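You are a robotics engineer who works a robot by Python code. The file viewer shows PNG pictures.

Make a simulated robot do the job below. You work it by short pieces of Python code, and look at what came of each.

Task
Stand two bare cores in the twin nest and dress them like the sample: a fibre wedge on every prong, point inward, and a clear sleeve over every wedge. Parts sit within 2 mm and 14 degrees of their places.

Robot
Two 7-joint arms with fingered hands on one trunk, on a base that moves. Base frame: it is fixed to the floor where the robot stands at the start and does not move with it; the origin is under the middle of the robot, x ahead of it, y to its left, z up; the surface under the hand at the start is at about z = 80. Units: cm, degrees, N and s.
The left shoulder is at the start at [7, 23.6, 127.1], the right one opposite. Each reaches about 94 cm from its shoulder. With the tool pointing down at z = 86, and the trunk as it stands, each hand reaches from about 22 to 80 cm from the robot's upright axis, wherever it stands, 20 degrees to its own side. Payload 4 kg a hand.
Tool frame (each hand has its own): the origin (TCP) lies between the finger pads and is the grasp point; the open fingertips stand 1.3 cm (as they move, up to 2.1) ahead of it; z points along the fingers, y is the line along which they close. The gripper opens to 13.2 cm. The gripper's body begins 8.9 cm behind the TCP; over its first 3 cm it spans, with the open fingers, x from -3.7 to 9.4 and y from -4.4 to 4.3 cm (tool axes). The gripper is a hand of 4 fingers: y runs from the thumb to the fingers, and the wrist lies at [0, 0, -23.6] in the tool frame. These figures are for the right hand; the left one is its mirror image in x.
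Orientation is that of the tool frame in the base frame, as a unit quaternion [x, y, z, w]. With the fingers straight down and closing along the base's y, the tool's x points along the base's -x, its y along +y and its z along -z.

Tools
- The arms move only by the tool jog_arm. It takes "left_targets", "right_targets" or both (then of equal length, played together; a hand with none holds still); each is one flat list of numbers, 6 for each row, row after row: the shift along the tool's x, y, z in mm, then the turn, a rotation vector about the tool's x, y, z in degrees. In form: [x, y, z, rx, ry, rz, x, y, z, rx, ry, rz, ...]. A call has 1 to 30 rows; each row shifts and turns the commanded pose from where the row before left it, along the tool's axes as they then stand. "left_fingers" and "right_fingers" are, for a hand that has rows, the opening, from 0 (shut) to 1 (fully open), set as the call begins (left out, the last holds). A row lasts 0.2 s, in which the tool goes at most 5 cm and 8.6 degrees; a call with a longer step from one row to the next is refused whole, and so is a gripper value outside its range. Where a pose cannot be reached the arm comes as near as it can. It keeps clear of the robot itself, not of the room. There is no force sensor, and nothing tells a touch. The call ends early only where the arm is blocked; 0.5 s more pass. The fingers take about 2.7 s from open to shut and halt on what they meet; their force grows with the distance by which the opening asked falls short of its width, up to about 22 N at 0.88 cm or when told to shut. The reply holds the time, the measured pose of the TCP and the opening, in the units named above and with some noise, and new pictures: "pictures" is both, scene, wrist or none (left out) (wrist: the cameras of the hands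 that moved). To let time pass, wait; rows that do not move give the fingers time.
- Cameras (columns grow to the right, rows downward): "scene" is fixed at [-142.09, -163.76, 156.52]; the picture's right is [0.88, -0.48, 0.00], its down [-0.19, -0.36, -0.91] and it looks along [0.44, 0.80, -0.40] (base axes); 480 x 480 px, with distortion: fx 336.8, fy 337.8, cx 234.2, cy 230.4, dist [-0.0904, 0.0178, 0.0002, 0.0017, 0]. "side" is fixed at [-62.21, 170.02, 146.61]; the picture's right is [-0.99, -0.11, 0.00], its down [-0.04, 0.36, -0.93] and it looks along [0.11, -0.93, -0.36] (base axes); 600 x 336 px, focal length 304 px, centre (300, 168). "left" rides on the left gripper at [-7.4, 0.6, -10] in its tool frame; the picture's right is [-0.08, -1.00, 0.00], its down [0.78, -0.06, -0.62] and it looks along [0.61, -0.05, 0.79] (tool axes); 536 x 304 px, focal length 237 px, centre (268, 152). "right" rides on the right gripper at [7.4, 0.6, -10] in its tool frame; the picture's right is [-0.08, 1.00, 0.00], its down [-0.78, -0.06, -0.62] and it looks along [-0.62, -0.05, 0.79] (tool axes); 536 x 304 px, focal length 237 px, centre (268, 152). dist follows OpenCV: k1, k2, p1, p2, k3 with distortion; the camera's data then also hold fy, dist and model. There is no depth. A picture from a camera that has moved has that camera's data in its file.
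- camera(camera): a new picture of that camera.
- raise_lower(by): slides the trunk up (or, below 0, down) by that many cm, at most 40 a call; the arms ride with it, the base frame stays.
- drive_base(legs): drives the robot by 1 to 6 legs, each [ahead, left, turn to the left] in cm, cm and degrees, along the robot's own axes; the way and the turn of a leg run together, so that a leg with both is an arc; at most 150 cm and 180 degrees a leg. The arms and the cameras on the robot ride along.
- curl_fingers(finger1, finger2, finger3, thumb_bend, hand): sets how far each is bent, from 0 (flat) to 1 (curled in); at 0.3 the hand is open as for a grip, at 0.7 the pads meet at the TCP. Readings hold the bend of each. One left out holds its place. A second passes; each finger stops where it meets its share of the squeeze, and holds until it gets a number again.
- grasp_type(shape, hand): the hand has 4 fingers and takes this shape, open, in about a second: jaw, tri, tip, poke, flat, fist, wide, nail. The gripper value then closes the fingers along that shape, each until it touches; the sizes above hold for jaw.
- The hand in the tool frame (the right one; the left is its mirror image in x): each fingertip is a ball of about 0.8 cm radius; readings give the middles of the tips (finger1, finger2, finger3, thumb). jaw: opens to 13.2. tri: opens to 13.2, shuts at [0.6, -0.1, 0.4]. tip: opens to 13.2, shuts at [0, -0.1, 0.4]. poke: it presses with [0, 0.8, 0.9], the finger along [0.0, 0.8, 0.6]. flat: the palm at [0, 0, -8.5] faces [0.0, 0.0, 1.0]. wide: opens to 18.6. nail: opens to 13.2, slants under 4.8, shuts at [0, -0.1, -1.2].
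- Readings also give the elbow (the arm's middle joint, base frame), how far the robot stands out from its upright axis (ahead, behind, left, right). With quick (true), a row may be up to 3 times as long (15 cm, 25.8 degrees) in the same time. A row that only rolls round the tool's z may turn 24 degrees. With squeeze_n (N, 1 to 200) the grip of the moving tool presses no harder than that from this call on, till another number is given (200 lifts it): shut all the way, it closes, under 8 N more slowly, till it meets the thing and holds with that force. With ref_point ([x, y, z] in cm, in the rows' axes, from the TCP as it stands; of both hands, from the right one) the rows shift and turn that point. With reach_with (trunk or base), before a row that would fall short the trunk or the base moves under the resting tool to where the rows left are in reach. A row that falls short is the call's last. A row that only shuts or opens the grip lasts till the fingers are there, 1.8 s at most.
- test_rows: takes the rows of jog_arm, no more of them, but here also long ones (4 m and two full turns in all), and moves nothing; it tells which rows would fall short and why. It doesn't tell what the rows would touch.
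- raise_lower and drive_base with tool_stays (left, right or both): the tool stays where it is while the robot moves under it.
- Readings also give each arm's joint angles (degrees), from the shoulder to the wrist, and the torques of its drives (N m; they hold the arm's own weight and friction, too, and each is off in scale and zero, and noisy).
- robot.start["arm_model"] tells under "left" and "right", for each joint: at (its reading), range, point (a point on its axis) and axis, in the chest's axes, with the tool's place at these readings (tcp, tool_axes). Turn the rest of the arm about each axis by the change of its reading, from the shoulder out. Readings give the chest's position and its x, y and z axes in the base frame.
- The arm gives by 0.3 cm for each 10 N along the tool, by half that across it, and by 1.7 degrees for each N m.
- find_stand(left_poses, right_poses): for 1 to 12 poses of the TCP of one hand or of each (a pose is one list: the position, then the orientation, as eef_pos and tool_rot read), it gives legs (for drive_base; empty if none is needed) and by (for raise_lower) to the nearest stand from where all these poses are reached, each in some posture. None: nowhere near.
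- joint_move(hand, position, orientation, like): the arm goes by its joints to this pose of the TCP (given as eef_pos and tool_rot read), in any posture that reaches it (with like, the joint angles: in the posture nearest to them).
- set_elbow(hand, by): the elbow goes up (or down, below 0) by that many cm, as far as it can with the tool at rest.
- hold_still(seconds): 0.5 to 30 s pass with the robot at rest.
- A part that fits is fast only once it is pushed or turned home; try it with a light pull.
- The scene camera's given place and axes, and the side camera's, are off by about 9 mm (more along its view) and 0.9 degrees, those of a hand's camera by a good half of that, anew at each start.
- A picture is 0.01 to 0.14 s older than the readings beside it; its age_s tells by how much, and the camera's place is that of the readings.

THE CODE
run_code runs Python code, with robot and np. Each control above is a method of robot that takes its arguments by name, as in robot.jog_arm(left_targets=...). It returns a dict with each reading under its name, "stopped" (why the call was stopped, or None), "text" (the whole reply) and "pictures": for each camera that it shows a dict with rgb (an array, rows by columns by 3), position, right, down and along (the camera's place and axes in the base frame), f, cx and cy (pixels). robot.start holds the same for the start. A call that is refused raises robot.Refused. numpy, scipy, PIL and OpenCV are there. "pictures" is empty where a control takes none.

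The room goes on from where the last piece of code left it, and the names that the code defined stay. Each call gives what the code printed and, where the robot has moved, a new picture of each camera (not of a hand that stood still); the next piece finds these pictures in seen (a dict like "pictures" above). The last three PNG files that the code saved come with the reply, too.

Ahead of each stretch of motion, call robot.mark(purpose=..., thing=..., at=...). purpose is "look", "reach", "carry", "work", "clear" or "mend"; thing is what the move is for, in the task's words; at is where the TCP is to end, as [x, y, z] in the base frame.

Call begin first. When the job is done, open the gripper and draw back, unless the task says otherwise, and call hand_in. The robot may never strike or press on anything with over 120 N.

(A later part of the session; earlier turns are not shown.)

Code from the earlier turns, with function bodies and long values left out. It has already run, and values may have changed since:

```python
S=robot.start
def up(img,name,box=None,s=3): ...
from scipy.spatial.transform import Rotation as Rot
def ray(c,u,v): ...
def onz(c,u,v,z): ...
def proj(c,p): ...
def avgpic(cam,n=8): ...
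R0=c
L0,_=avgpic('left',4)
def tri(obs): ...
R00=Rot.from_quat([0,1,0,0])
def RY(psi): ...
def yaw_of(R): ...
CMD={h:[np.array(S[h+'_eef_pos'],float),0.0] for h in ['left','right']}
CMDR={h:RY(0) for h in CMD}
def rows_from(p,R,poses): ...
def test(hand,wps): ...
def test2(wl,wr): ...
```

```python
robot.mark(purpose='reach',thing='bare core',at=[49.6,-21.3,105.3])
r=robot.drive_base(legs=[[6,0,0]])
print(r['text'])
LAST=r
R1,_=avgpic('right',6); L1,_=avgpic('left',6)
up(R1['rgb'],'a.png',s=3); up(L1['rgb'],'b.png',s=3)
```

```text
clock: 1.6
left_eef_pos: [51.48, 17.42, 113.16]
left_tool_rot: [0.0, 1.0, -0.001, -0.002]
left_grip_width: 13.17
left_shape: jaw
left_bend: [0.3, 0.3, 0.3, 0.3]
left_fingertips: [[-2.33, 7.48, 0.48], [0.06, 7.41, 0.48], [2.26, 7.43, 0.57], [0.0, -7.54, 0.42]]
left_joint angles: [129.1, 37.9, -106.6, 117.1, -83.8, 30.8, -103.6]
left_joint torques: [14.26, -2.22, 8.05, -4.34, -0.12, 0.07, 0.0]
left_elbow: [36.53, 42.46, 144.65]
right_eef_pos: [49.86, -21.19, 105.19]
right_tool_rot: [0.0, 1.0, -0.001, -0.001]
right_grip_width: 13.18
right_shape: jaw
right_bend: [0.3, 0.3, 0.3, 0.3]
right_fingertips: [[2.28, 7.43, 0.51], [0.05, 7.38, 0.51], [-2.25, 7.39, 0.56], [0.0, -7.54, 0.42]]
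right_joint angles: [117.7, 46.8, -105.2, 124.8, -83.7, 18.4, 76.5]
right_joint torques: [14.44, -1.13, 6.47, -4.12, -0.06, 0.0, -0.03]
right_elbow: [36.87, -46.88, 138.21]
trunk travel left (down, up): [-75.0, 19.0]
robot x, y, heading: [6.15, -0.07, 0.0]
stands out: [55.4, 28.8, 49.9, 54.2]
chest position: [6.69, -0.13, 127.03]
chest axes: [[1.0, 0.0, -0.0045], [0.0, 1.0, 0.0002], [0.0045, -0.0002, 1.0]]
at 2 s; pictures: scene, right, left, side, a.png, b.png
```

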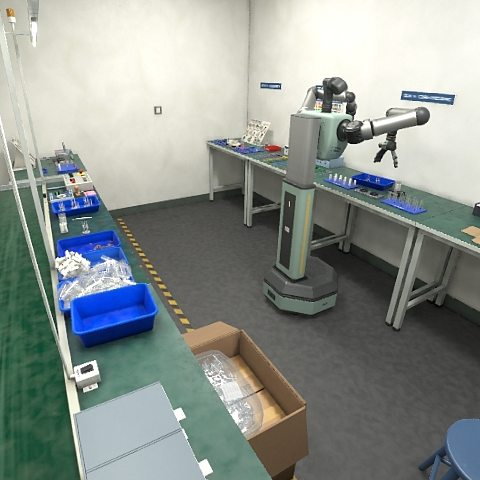

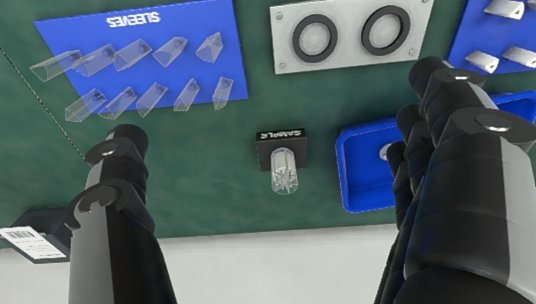

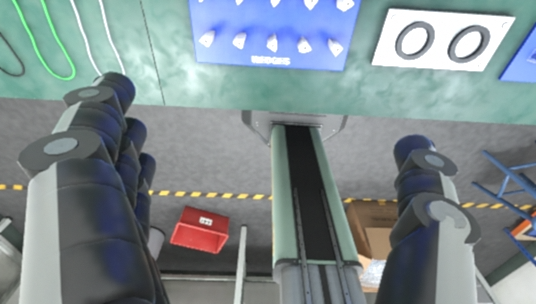

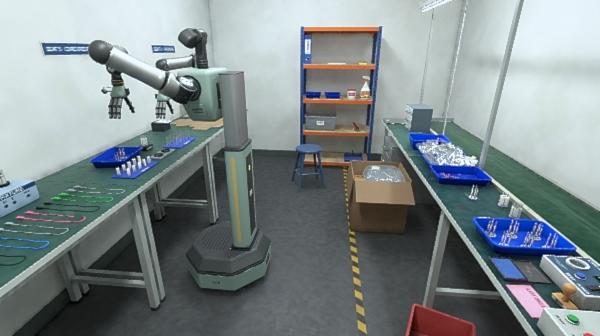

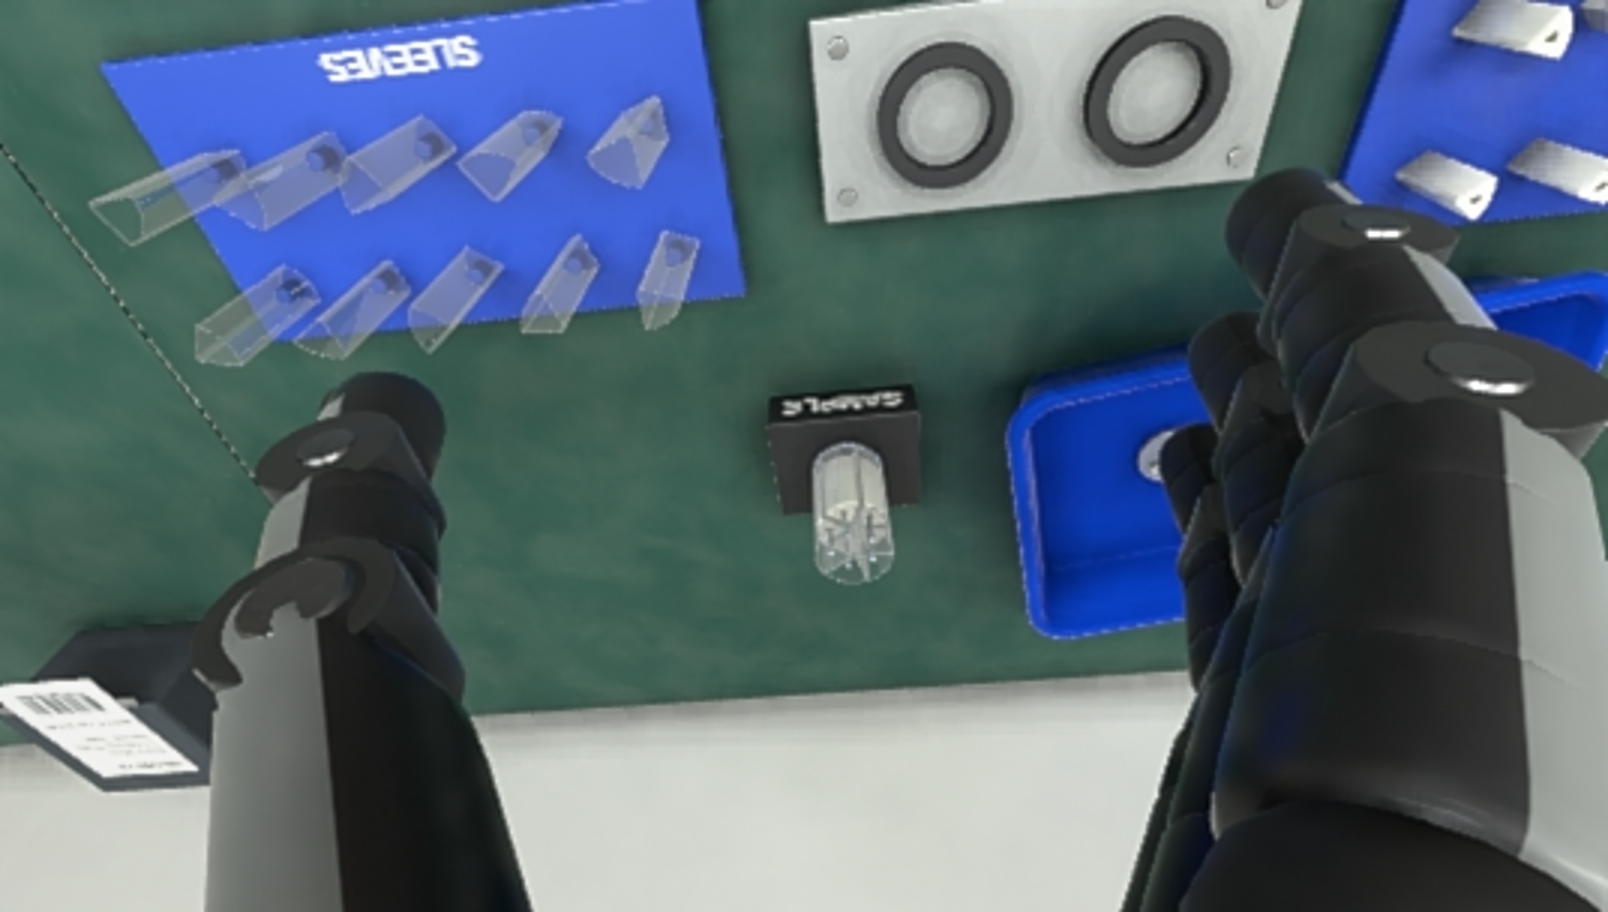

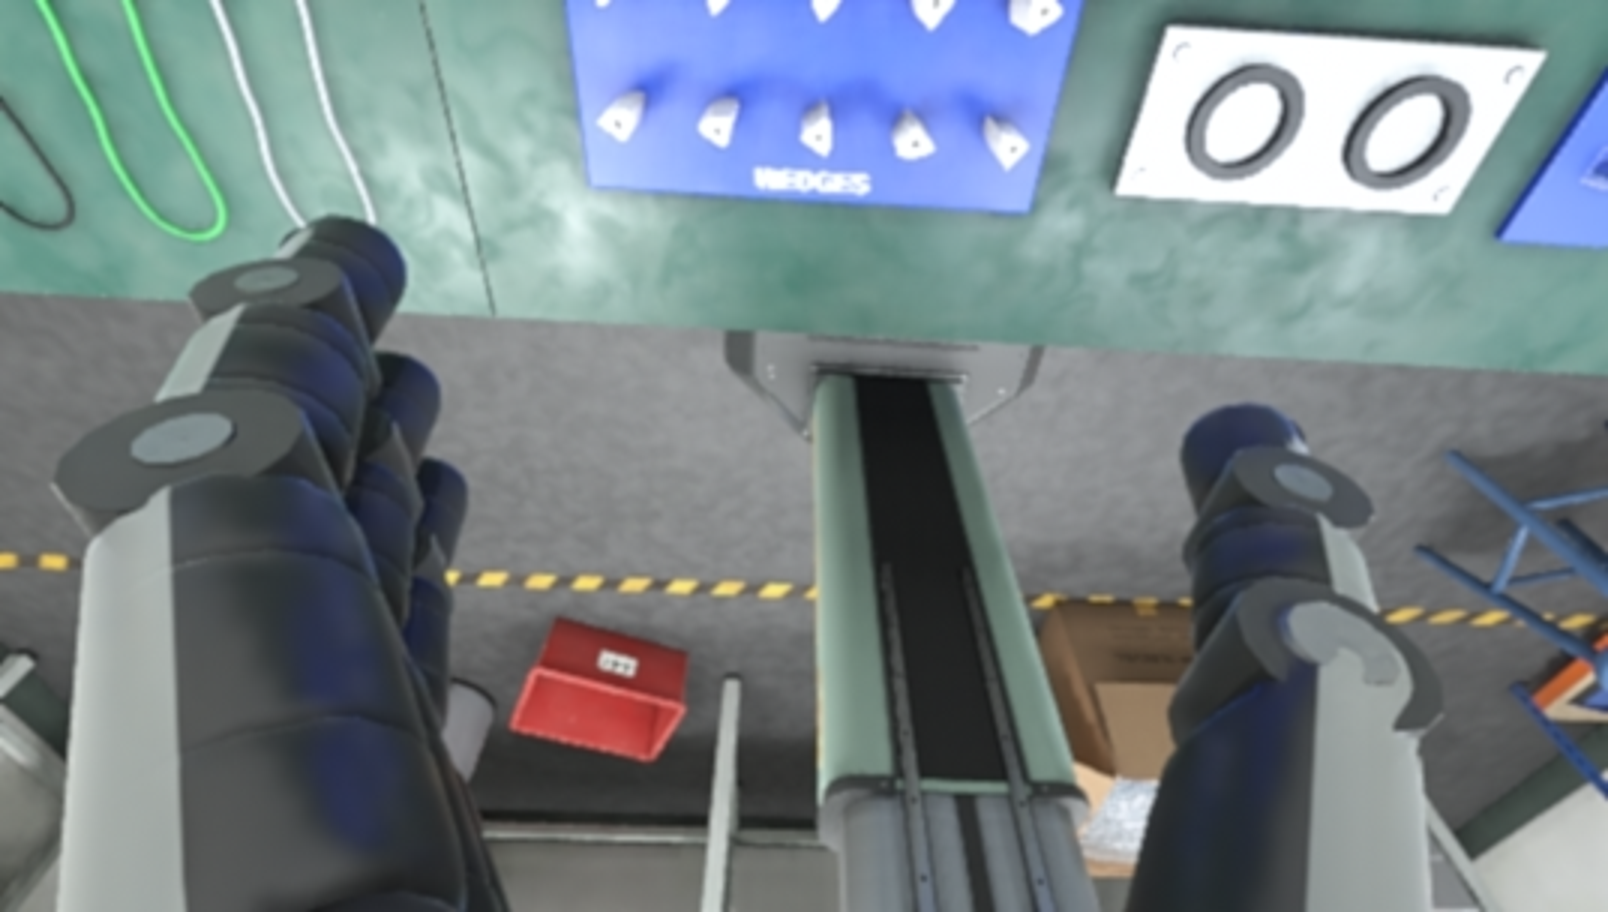

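```python
CMD['left'][0]=np.array([51.42,17.44,113.18]); CMD['right'][0]=np.array([49.8,-21.24,105.24])
LOG=[]; VIEWS=[]
def plan(hand,wps,v=3.5,w=8.0,rnd=1.5):
    """poses (pos,yaw) along rounded polyline; wps: (pos,yaw[,speed cm/row])"""
    p,psi=CMD[hand]; P=[np.r_[p,psi]]; T=[0.]
    for wp in wps:
        q=np.r_[np.array(wp[0],float),wp[1]]; vv=wp[2] if len(wp)>2 else v
        t=max(np.linalg.norm(q[:3]-P[-1][:3])/vv,abs(q[3]-P[-1][3])/w,1e-3)
        P.append(q);T.append(T[-1]+t)
    P=np.array(P);T=np.array(T); n=int(np.ceil(T[-1]+rnd-1e-6)); n=max(n,1)
    sc=(n-rnd)/T[-1] if n>rnd else 1; T=T*sc
    out=[]
    for i in range(1,n+1):
        ts=i-np.linspace(0,rnd,15)
        out.append([np.mean(np.interp(ts,T,P[:,k])) for k in range(4)])
    out[-1]=list(P[-1])
    return np.array(out)
def go(left=None,right=None,lf=None,rf=None,v=3.5,w=8.0,rnd=1.5,**kw):
    global LAST
    pl={}
    for h,wps in (('left',left),('right',right)):
        if wps is not None: pl[h]=plan(h,wps,v,w,rnd)
    n=max(len(a) for a in pl.values())
    for h in pl:
        while len(pl[h])<n: pl[h]=np.vstack([pl[h],pl[h][-1]])
    for s in range(0,n,30):
        a=dict(kw)
        for h in pl:
            seg=pl[h][s:s+30]
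            a[h+'_targets']=rows_from(CMD[h][0],CMDR[h],[(q[:3],RY(q[3])) for q in seg])
        if lf is not None and s==0: a['left_fingers']=float(lf)
        if rf is not None and s==0: a['right_fingers']=float(rf)
        r=robot.jog_arm(**a); LAST=r
        for h in pl:
            q=pl[h][s:s+30][-1]; CMD[h]=[q[:3].copy(),q[3]]; CMDR[h]=RY(q[3])
        LOG.append((r,{h:(CMD[h][0].copy(),CMD[h][1]) for h in CMD}))
        if r['stopped']: print('STOPPED',r['stopped']); print(r['text']); raise RuntimeError('stopped')
    for h in pl: stat(h)
    return r
def stat(h,r=None):
    r=r or LAST
    R=Rot.from_quat(r[h+'_tool_rot']); e=(R*CMDR[h].inv()).as_rotvec(degrees=True)
    print(h,'cmd',CMD[h][0],round(CMD[h][1],1),'err',np.array(r[h+'_eef_pos'])-CMD[h][0],'rot',e,'grip',r[h+'_grip_width'],'j7',r[h+'_joint angles'][6],'t',r['clock'])
def snap(h,n=5,tag=''):
    c,_=avgpic(h,n); c['hand']=h; c['cmd']=(CMD[h][0].copy(),CMD[h][1]); c['read']=LAST; c['tag']=tag
    VIEWS.append(c); print('view',len(VIEWS)-1,h,tag); return c
for c,h in ((R0,'right'),(L0,'left')):
    c['hand']=h;c['cmd']=(np.array(S[h+'_eef_pos']),0.);c['read']=S;c['tag']='start';VIEWS.append(c)
for c,h in ((R1,'right'),(L1,'left')):
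    c['hand']=h;c['cmd']=(CMD[h][0].copy(),0.);c['read']=LAST;c['tag']='drive';VIEWS.append(c)
robot.mark(purpose='reach',thing='bare core',at=[70.5,-0.7,85])
r=go(right=[([61.5,-10,99],0)],rf=0.9)
print(r['text'])
c=snap('right'); up(c['rgb'],'a.png',s=3)
```

```text
right cmd [ 61.5 -10.   99. ] 0.0 err [-0.17 -0.06  0.15] rot [-0.11  0.    0.  ] grip 11.79 j7 73.3 t 4.1
clock: 4.1
left_eef_pos: [51.43, 17.49, 113.29]
left_tool_rot: [0.0, 1.0, -0.001, -0.002]
left_grip_width: 13.17
left_shape: jaw
left_bend: [0.3, 0.3, 0.3, 0.3]
left_fingertips: [[-2.33, 7.48, 0.48], [0.06, 7.41, 0.48], [2.26, 7.43, 0.57], [0.0, -7.54, 0.42]]
left_joint angles: [129.2, 37.9, -106.5, 117.1, -83.8, 30.9, -103.6]
left_joint torques: [13.99, -3.04, 8.1, -4.54, -0.06, -0.03, -0.02]
left_elbow: [36.53, 42.46, 144.65]
right_eef_pos: [61.33, -10.06, 99.15]
right_tool_rot: [0.0, 1.0, -0.001, 0.0]
right_grip_width: 11.79
right_shape: jaw
right_bend: [0.34, 0.34, 0.34, 0.34]
right_fingertips: [[2.27, 6.67, 0.56], [-0.02, 6.72, 0.5], [-2.37, 6.68, 0.5], [-0.03, -6.91, 0.41]]
right_joint angles: [112.6, 19.6, -117.3, 94.4, -69.0, 19.6, 73.3]
right_joint torques: [19.8, 1.02, 6.48, -4.6, -0.01, -0.13, -0.03]
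right_elbow: [44.45, -32.6, 138.76]
right joints allow a turn about the tool's z of: [100.0, -260.0]
trunk travel left (down, up): [-75.0, 19.0]
robot x, y, heading: [6.11, -0.07, 0.0]
stands out: [60.1, 28.8, 49.9, 40.2]
chest position: [6.61, 0.1, 126.95]
chest axes: [[1.0, 0.0, -0.0038], [0.0, 1.0, -0.0004], [0.0038, 0.0004, 1.0]]
view 4 right
at 4 s; pictures: scene, right, side, a.png
```

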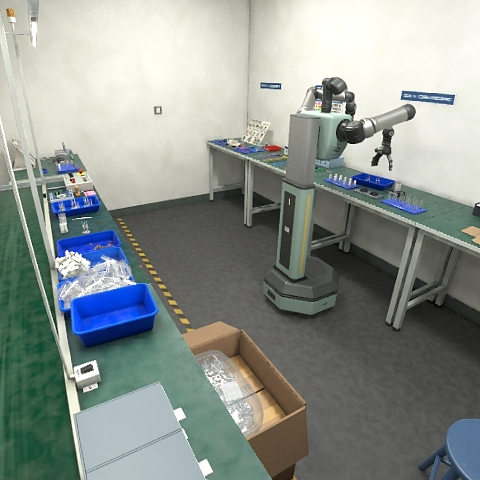

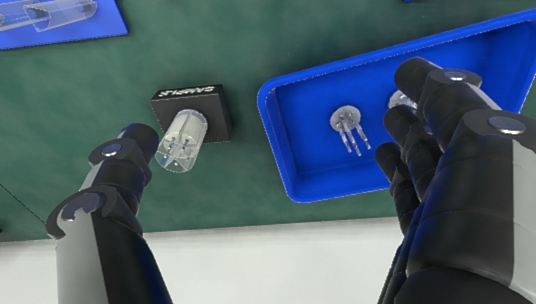

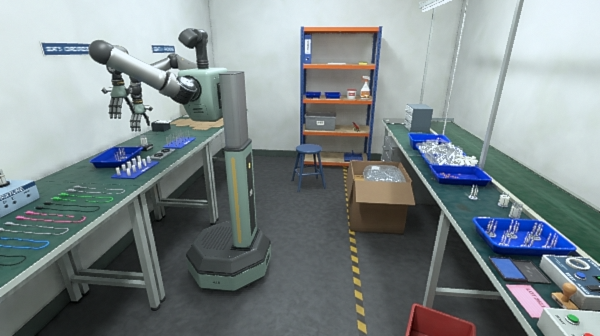

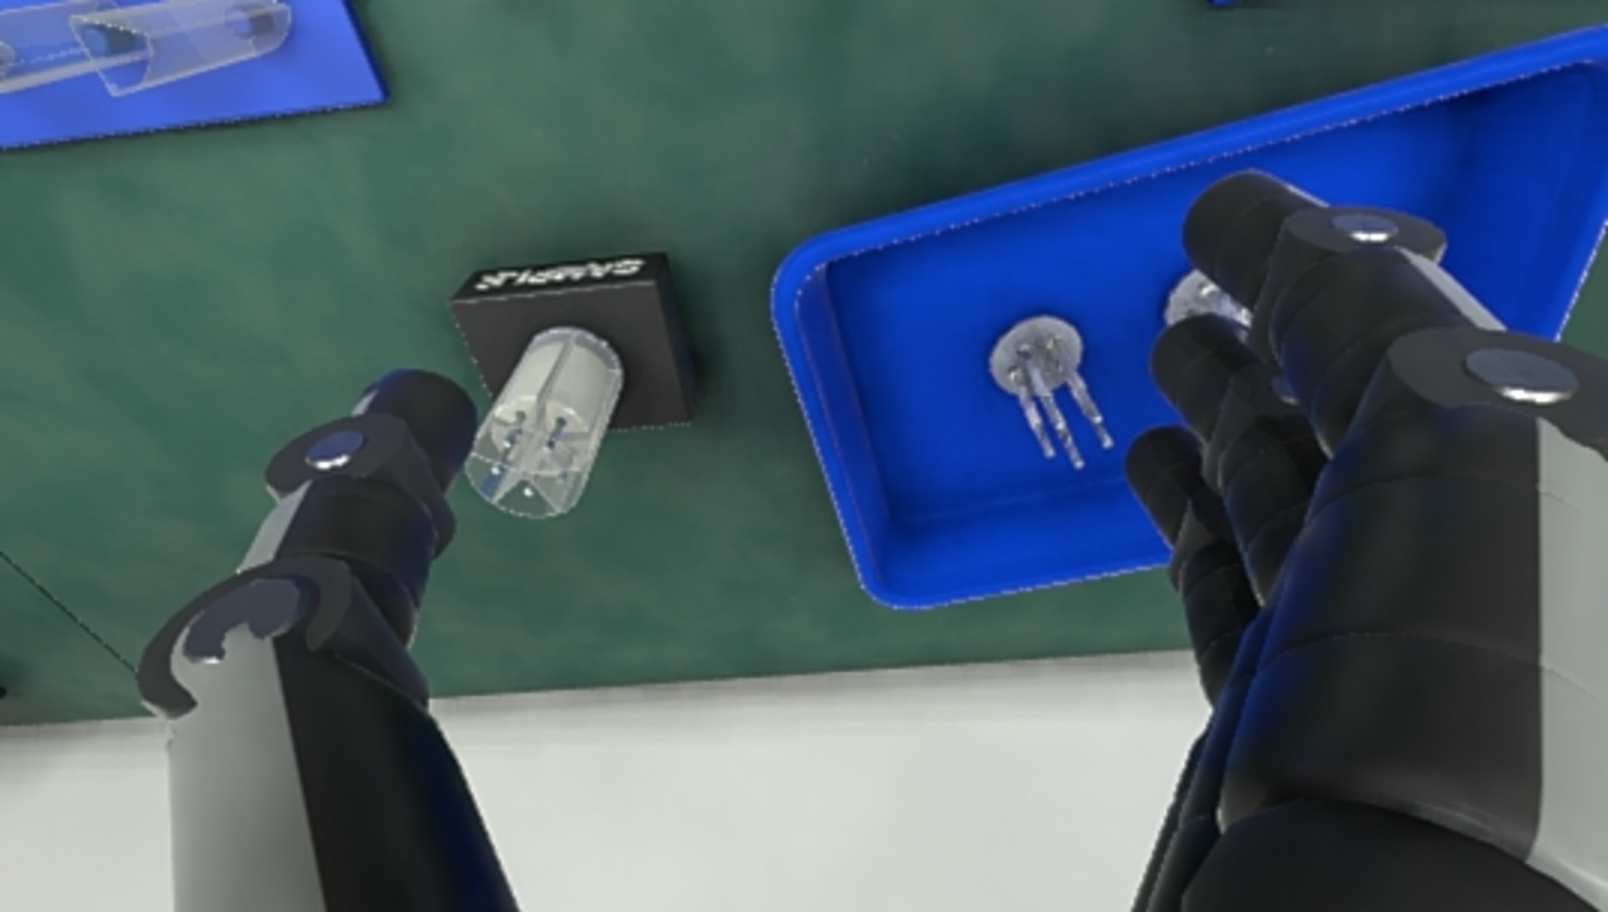

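```python
up(c['rgb'],'a.png',(315,95,385,165),16)
up(c['rgb'],'b.png',(145,100,225,180),14)
up(R1['rgb'],'c.png',(255,135,315,200),16)
```

```text
at 4 s; pictures: a.png, b.png, c.png
```

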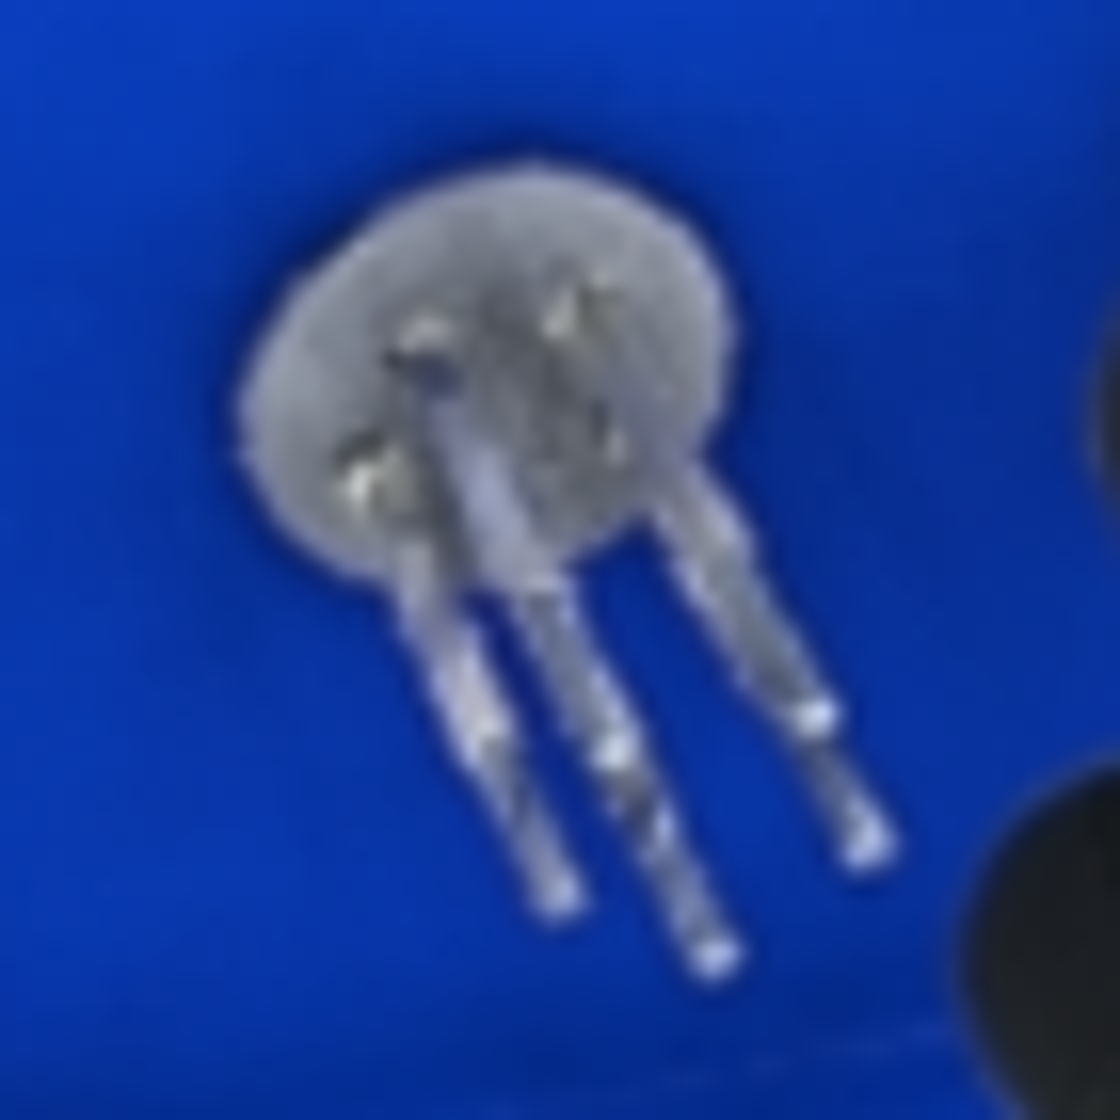

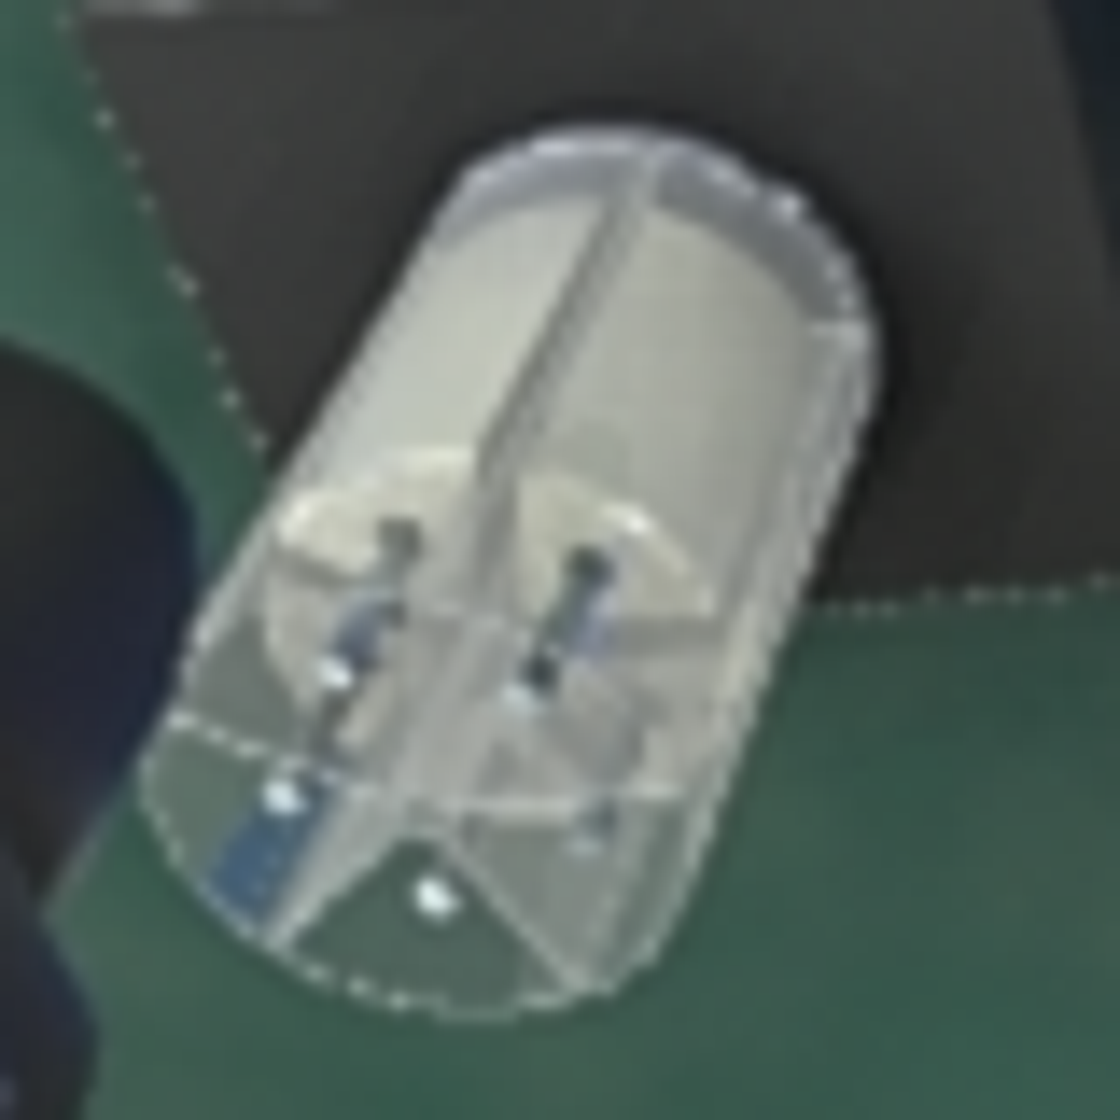

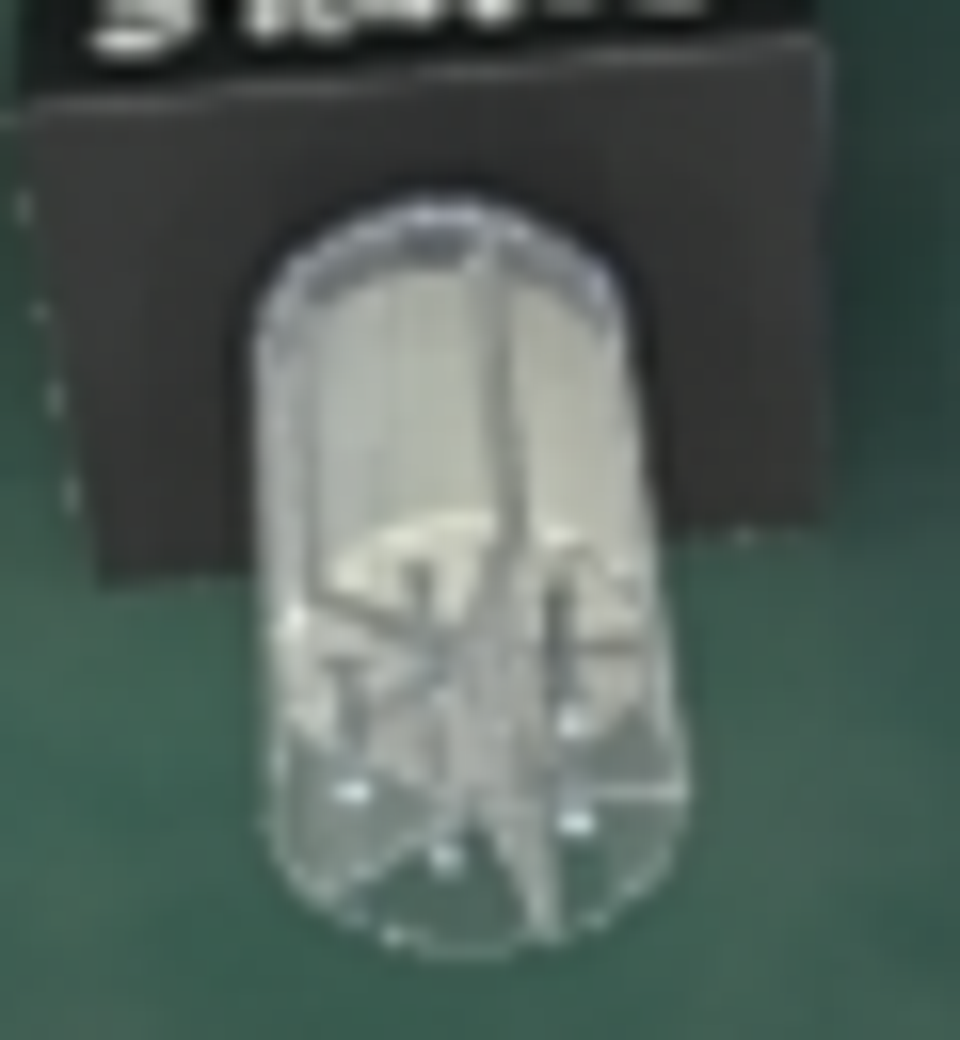

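```python
from scipy.optimize import least_squares
V4=VIEWS[4]
def cr(box,s): return lambda X,Y:(box[0]+X/s,box[1]+Y/s)
f4=cr((315,95),16); f0=cr((240,130),9); fs4=cr((145,100),14); fs1=cr((255,135),16)
print('core tip', tri([(V4,*f4(558,895)),(R0,*f0(1352,652))]))
print('sample box corner',tri([(V4,452/3,301/3),(R0,*f0(184,352)),(R1,*fs1(25,105))]),tri([(V4,655/3,279/3),(R0,*f0(592,316)),(R1,*fs1(820,40))]))
print('sample box foot',tri([(V4,667/3,254/3),(R0,*f0(575,231)),(R1,912/3,385/3)]))
print('sample tips',[tri([(V4,*fs4(*a)),(R1,*fs1(*b))]) for a,b in [((283,795),(352,790)),((433,897),(445,855)),((585,840),(575,820)),((520,695),(572,720))]])
print('sample top centre',tri([(V4,*fs4(410,790)),(R1,*fs1(480,790))]))
print('wedge top hole',tri([(V4,*fs4(398,535)),(R1,*fs1(418,572))]),tri([(V4,*fs4(590,565)),(R1,*fs1(555,590))]))
print('sleeve board corner',tri([(V4,387/3,99/3),(R0,761/3,393/3),(R1,746/3,294/3)]))
for z in (80.3,80.6,81): print(z,[onz(V4,*f4(*p),z) for p in [(240,410),(735,330),(530,165),(440,600),(488,380)]])
for z in (86.5,87,87.5):
    T=np.array([onz(V4,*f4(*p),z) for p in [(558,895),(712,955),(868,845),(815,715),(612,750)]]); m=T.mean(0)
    print(z,m,np.linalg.norm(T-m,axis=1),np.degrees(np.arctan2((T-m)[:,1],(T-m)[:,0])))
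```

```text
core tip [71.98 -0.99 86.49]
sample box corner [ 65.44 -24.4   82.52] [ 65.16 -16.08  82.55]
sample box foot [ 65.31 -16.08  79.57]
sample tips [array([ 68.74, -21.33,  89.52]), array([ 69.74, -20.48,  89.54]), array([ 69.36, -19.2 ,  89.49]), array([ 67.88, -19.22,  89.62])]
sample top centre [ 68.44 -20.12  89.93]
wedge top hole [ 67.56 -20.58  87.84] [ 68.03 -19.25  87.71]
sleeve board corner [ 58.46 -24.98  80.32]
80.3 [array([71.39, -2.14, 80.3 ]), array([70.93,  2.  , 80.3 ]), array([69.23,  0.06, 80.3 ]), array([73.51, -0.19, 80.3 ]), array([71.26, -0.04, 80.3 ])]
80.6 [array([71.21, -2.22, 80.6 ]), array([70.75,  1.88, 80.6 ]), array([69.07, -0.04, 80.6 ]), array([73.3 , -0.29, 80.6 ]), array([71.08, -0.14, 80.6 ])]
81 [array([70.96, -2.32, 81.  ]), array([70.51,  1.72, 81.  ]), array([68.85, -0.17, 81.  ]), array([73.03, -0.42, 81.  ]), array([70.83, -0.27, 81.  ])]
86.5 [71.5   0.04 86.5 ] [1.16 1.17 1.18 1.17 1.18] [ -65.13    8.68   80.41  151.08 -134.27]
87 [71.11 -0.17 87.  ] [1.14 1.15 1.15 1.14 1.15] [ -65.13    8.68   80.41  151.08 -134.27]
87.5 [70.72 -0.38 87.5 ] [1.11 1.12 1.12 1.12 1.13] [ -65.13    8.68   80.41  151.08 -134.27]
at 4 s; pictures: none, as the robot has not moved
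```

```python
r=robot.grasp_type(shape='tip',hand='right'); LAST=r
print(r['right_fingertips'],r['right_bend'],r['right_grip_width'],r['right_eef_pos'])
print(onz(V4,400,97,80.3),onz(V4,388,103,80.3))
```

```text
[[2.27, 10.11, -1.12], [-0.02, 7.39, 0.53], [-2.28, 10.11, -1.17], [-0.02, -7.59, 0.27]] [0.02, 0.3, 0.02, 0.29] 13.11 [61.32, -10.05, 99.18]
[68.55  6.59 80.3 ] [69.3   5.24 80.3 ]
at 5 s; pictures: scene, right, side
```

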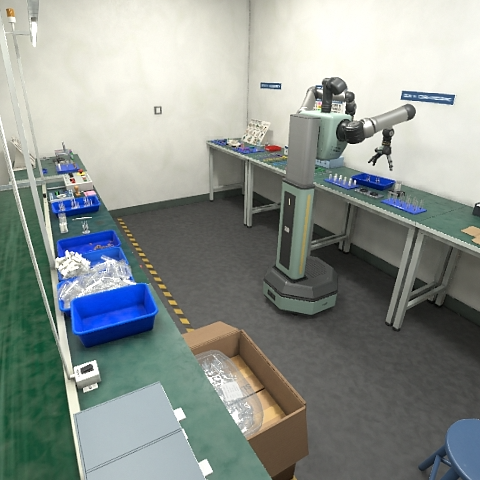

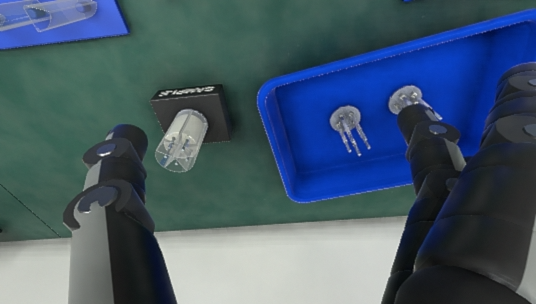

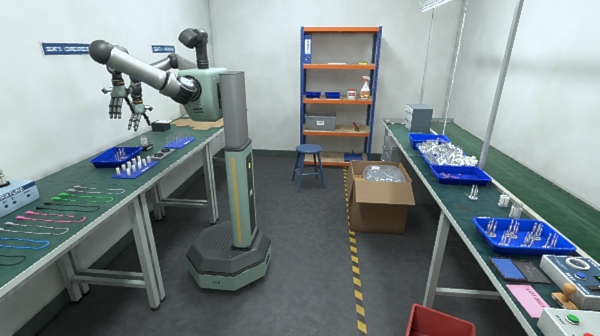

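```python
V5=snap('right')
print('rim',tri([(V4,772/3,292/3),(R0,*f0(830,385)),(R1,1005/3,440/3)]),tri([(V4,915/3,608/3),(R0,*f0(985,903)),(R1,1060/3,638/3)]))
r=go(right=[([70.7,-0.2,91.5],8)],rf=0.38)
print(r['right_fingertips'])
c=snap('right'); up(c['rgb'],'a.png',s=3)
```

```text
view 5 right 
rim [ 65.47 -11.63  84.61] [84.74 -5.81 83.43]
right cmd [70.7 -0.2 91.5] 8.0 err [-0.03 -0.07  0.08] rot [-0.01  0.11  0.02] grip 5.04 j7 55.2 t 7.5
[[2.27, 10.11, -1.12], [0.05, 3.2, 0.53], [-2.28, 10.11, -1.17], [-0.02, -3.54, 0.28]]
view 6 right
at 8 s; pictures: scene, right, side, a.png
```

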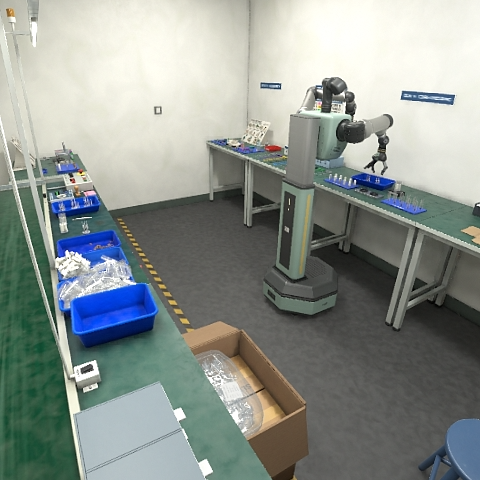

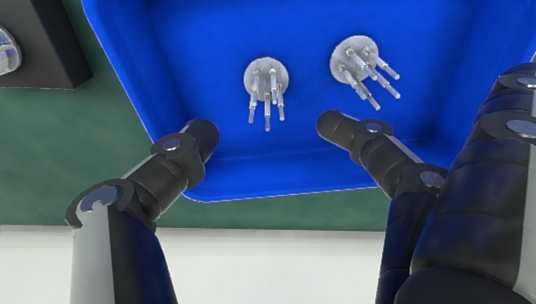

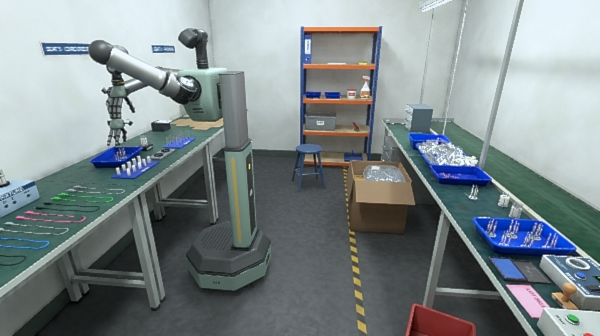

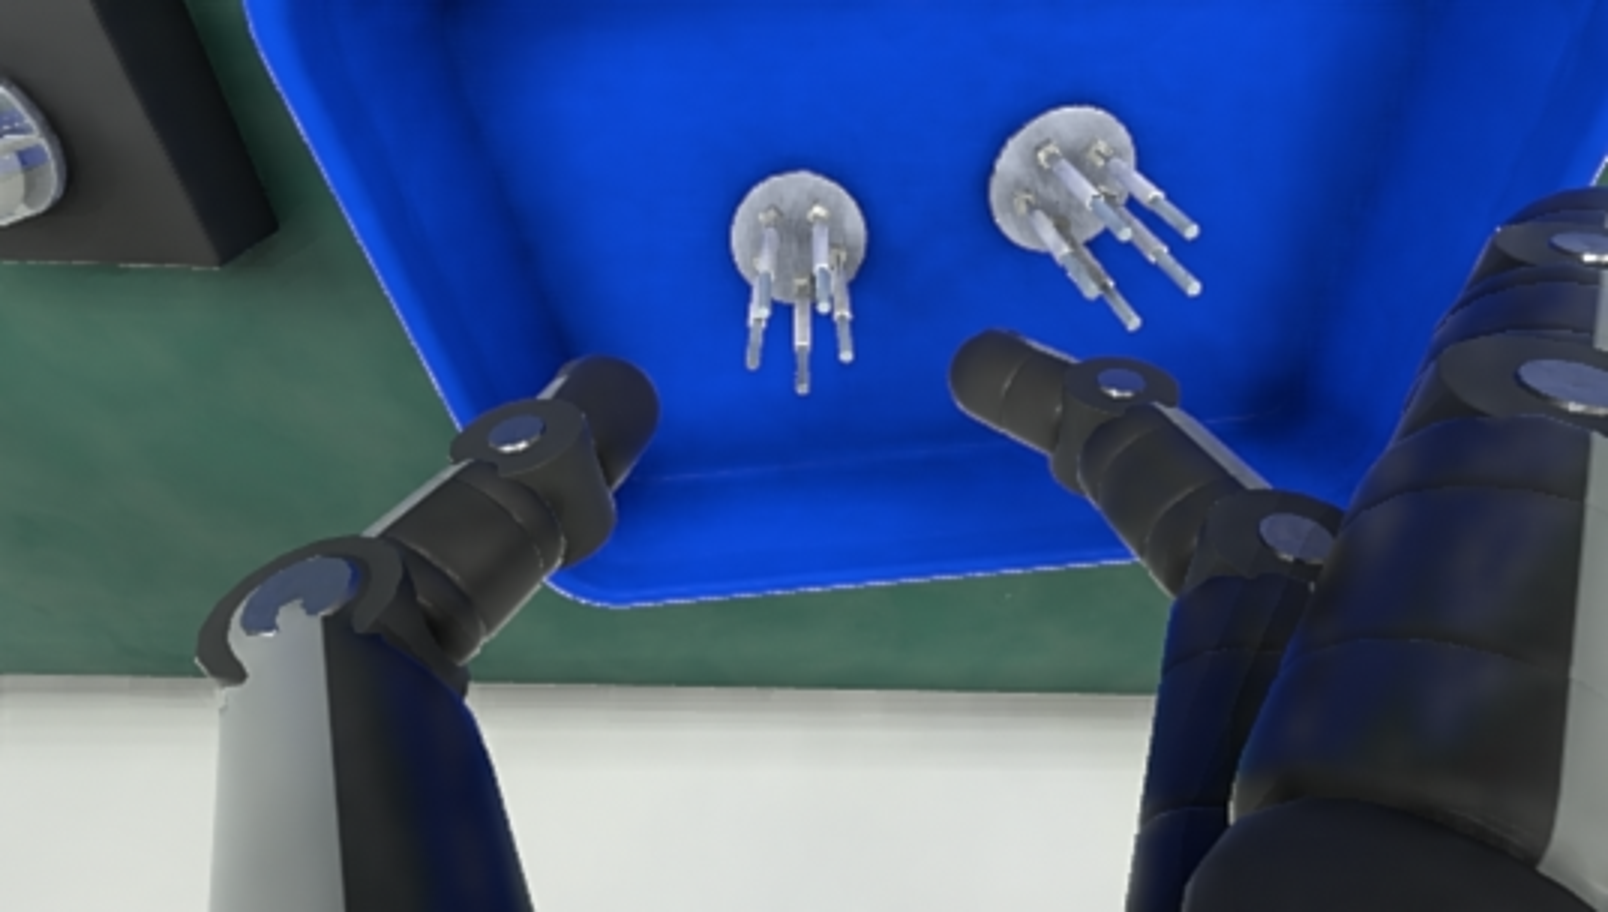

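```python
V6=VIEWS[6]
up(V6['rgb'],'a.png',(235,25,415,140),9)
def toolcam(c):
    r=c['read'];h=c['hand'];R=Rot.from_quat(r[h+'_tool_rot']);p=np.array(r[h+'_eef_pos'])
    return R.inv().apply(c['position']-p),R.inv().as_matrix()@np.stack([c['right'],c['down'],c['along']],1)
np.set_printoptions(precision=3)
for c in VIEWS: 
    t,M=toolcam(c); print(c['hand'],t,M[:,0],M[:,2])
np.set_printoptions(precision=2)
up(V6['rgb'],'b.png',(160,95,380,185),7)
```

```text
right [ 7.52   0.61  -9.831] [-0.078  0.997 -0.001] [-0.615 -0.047  0.787]
left [ -7.38    0.47  -10.126] [-0.076 -0.997  0.002] [ 0.615 -0.045  0.787]
right [ 7.43   0.47  -9.946] [-0.076  0.997 -0.003] [-0.613 -0.045  0.789]
left [ -7.36   0.42 -10.1 ] [-0.077 -0.997  0.002] [ 0.615 -0.046  0.787]
right [ 7.34   0.661 -9.711] [-0.078  0.997 -0.002] [-0.613 -0.047  0.788]
right [ 7.34   0.661 -9.721] [-0.078  0.997 -0.002] [-0.613 -0.047  0.788]
right [ 7.485  0.63  -9.755] [-0.077  0.997  0.002] [-0.613 -0.049  0.788]
at 8 s; pictures: a.png, b.png
```

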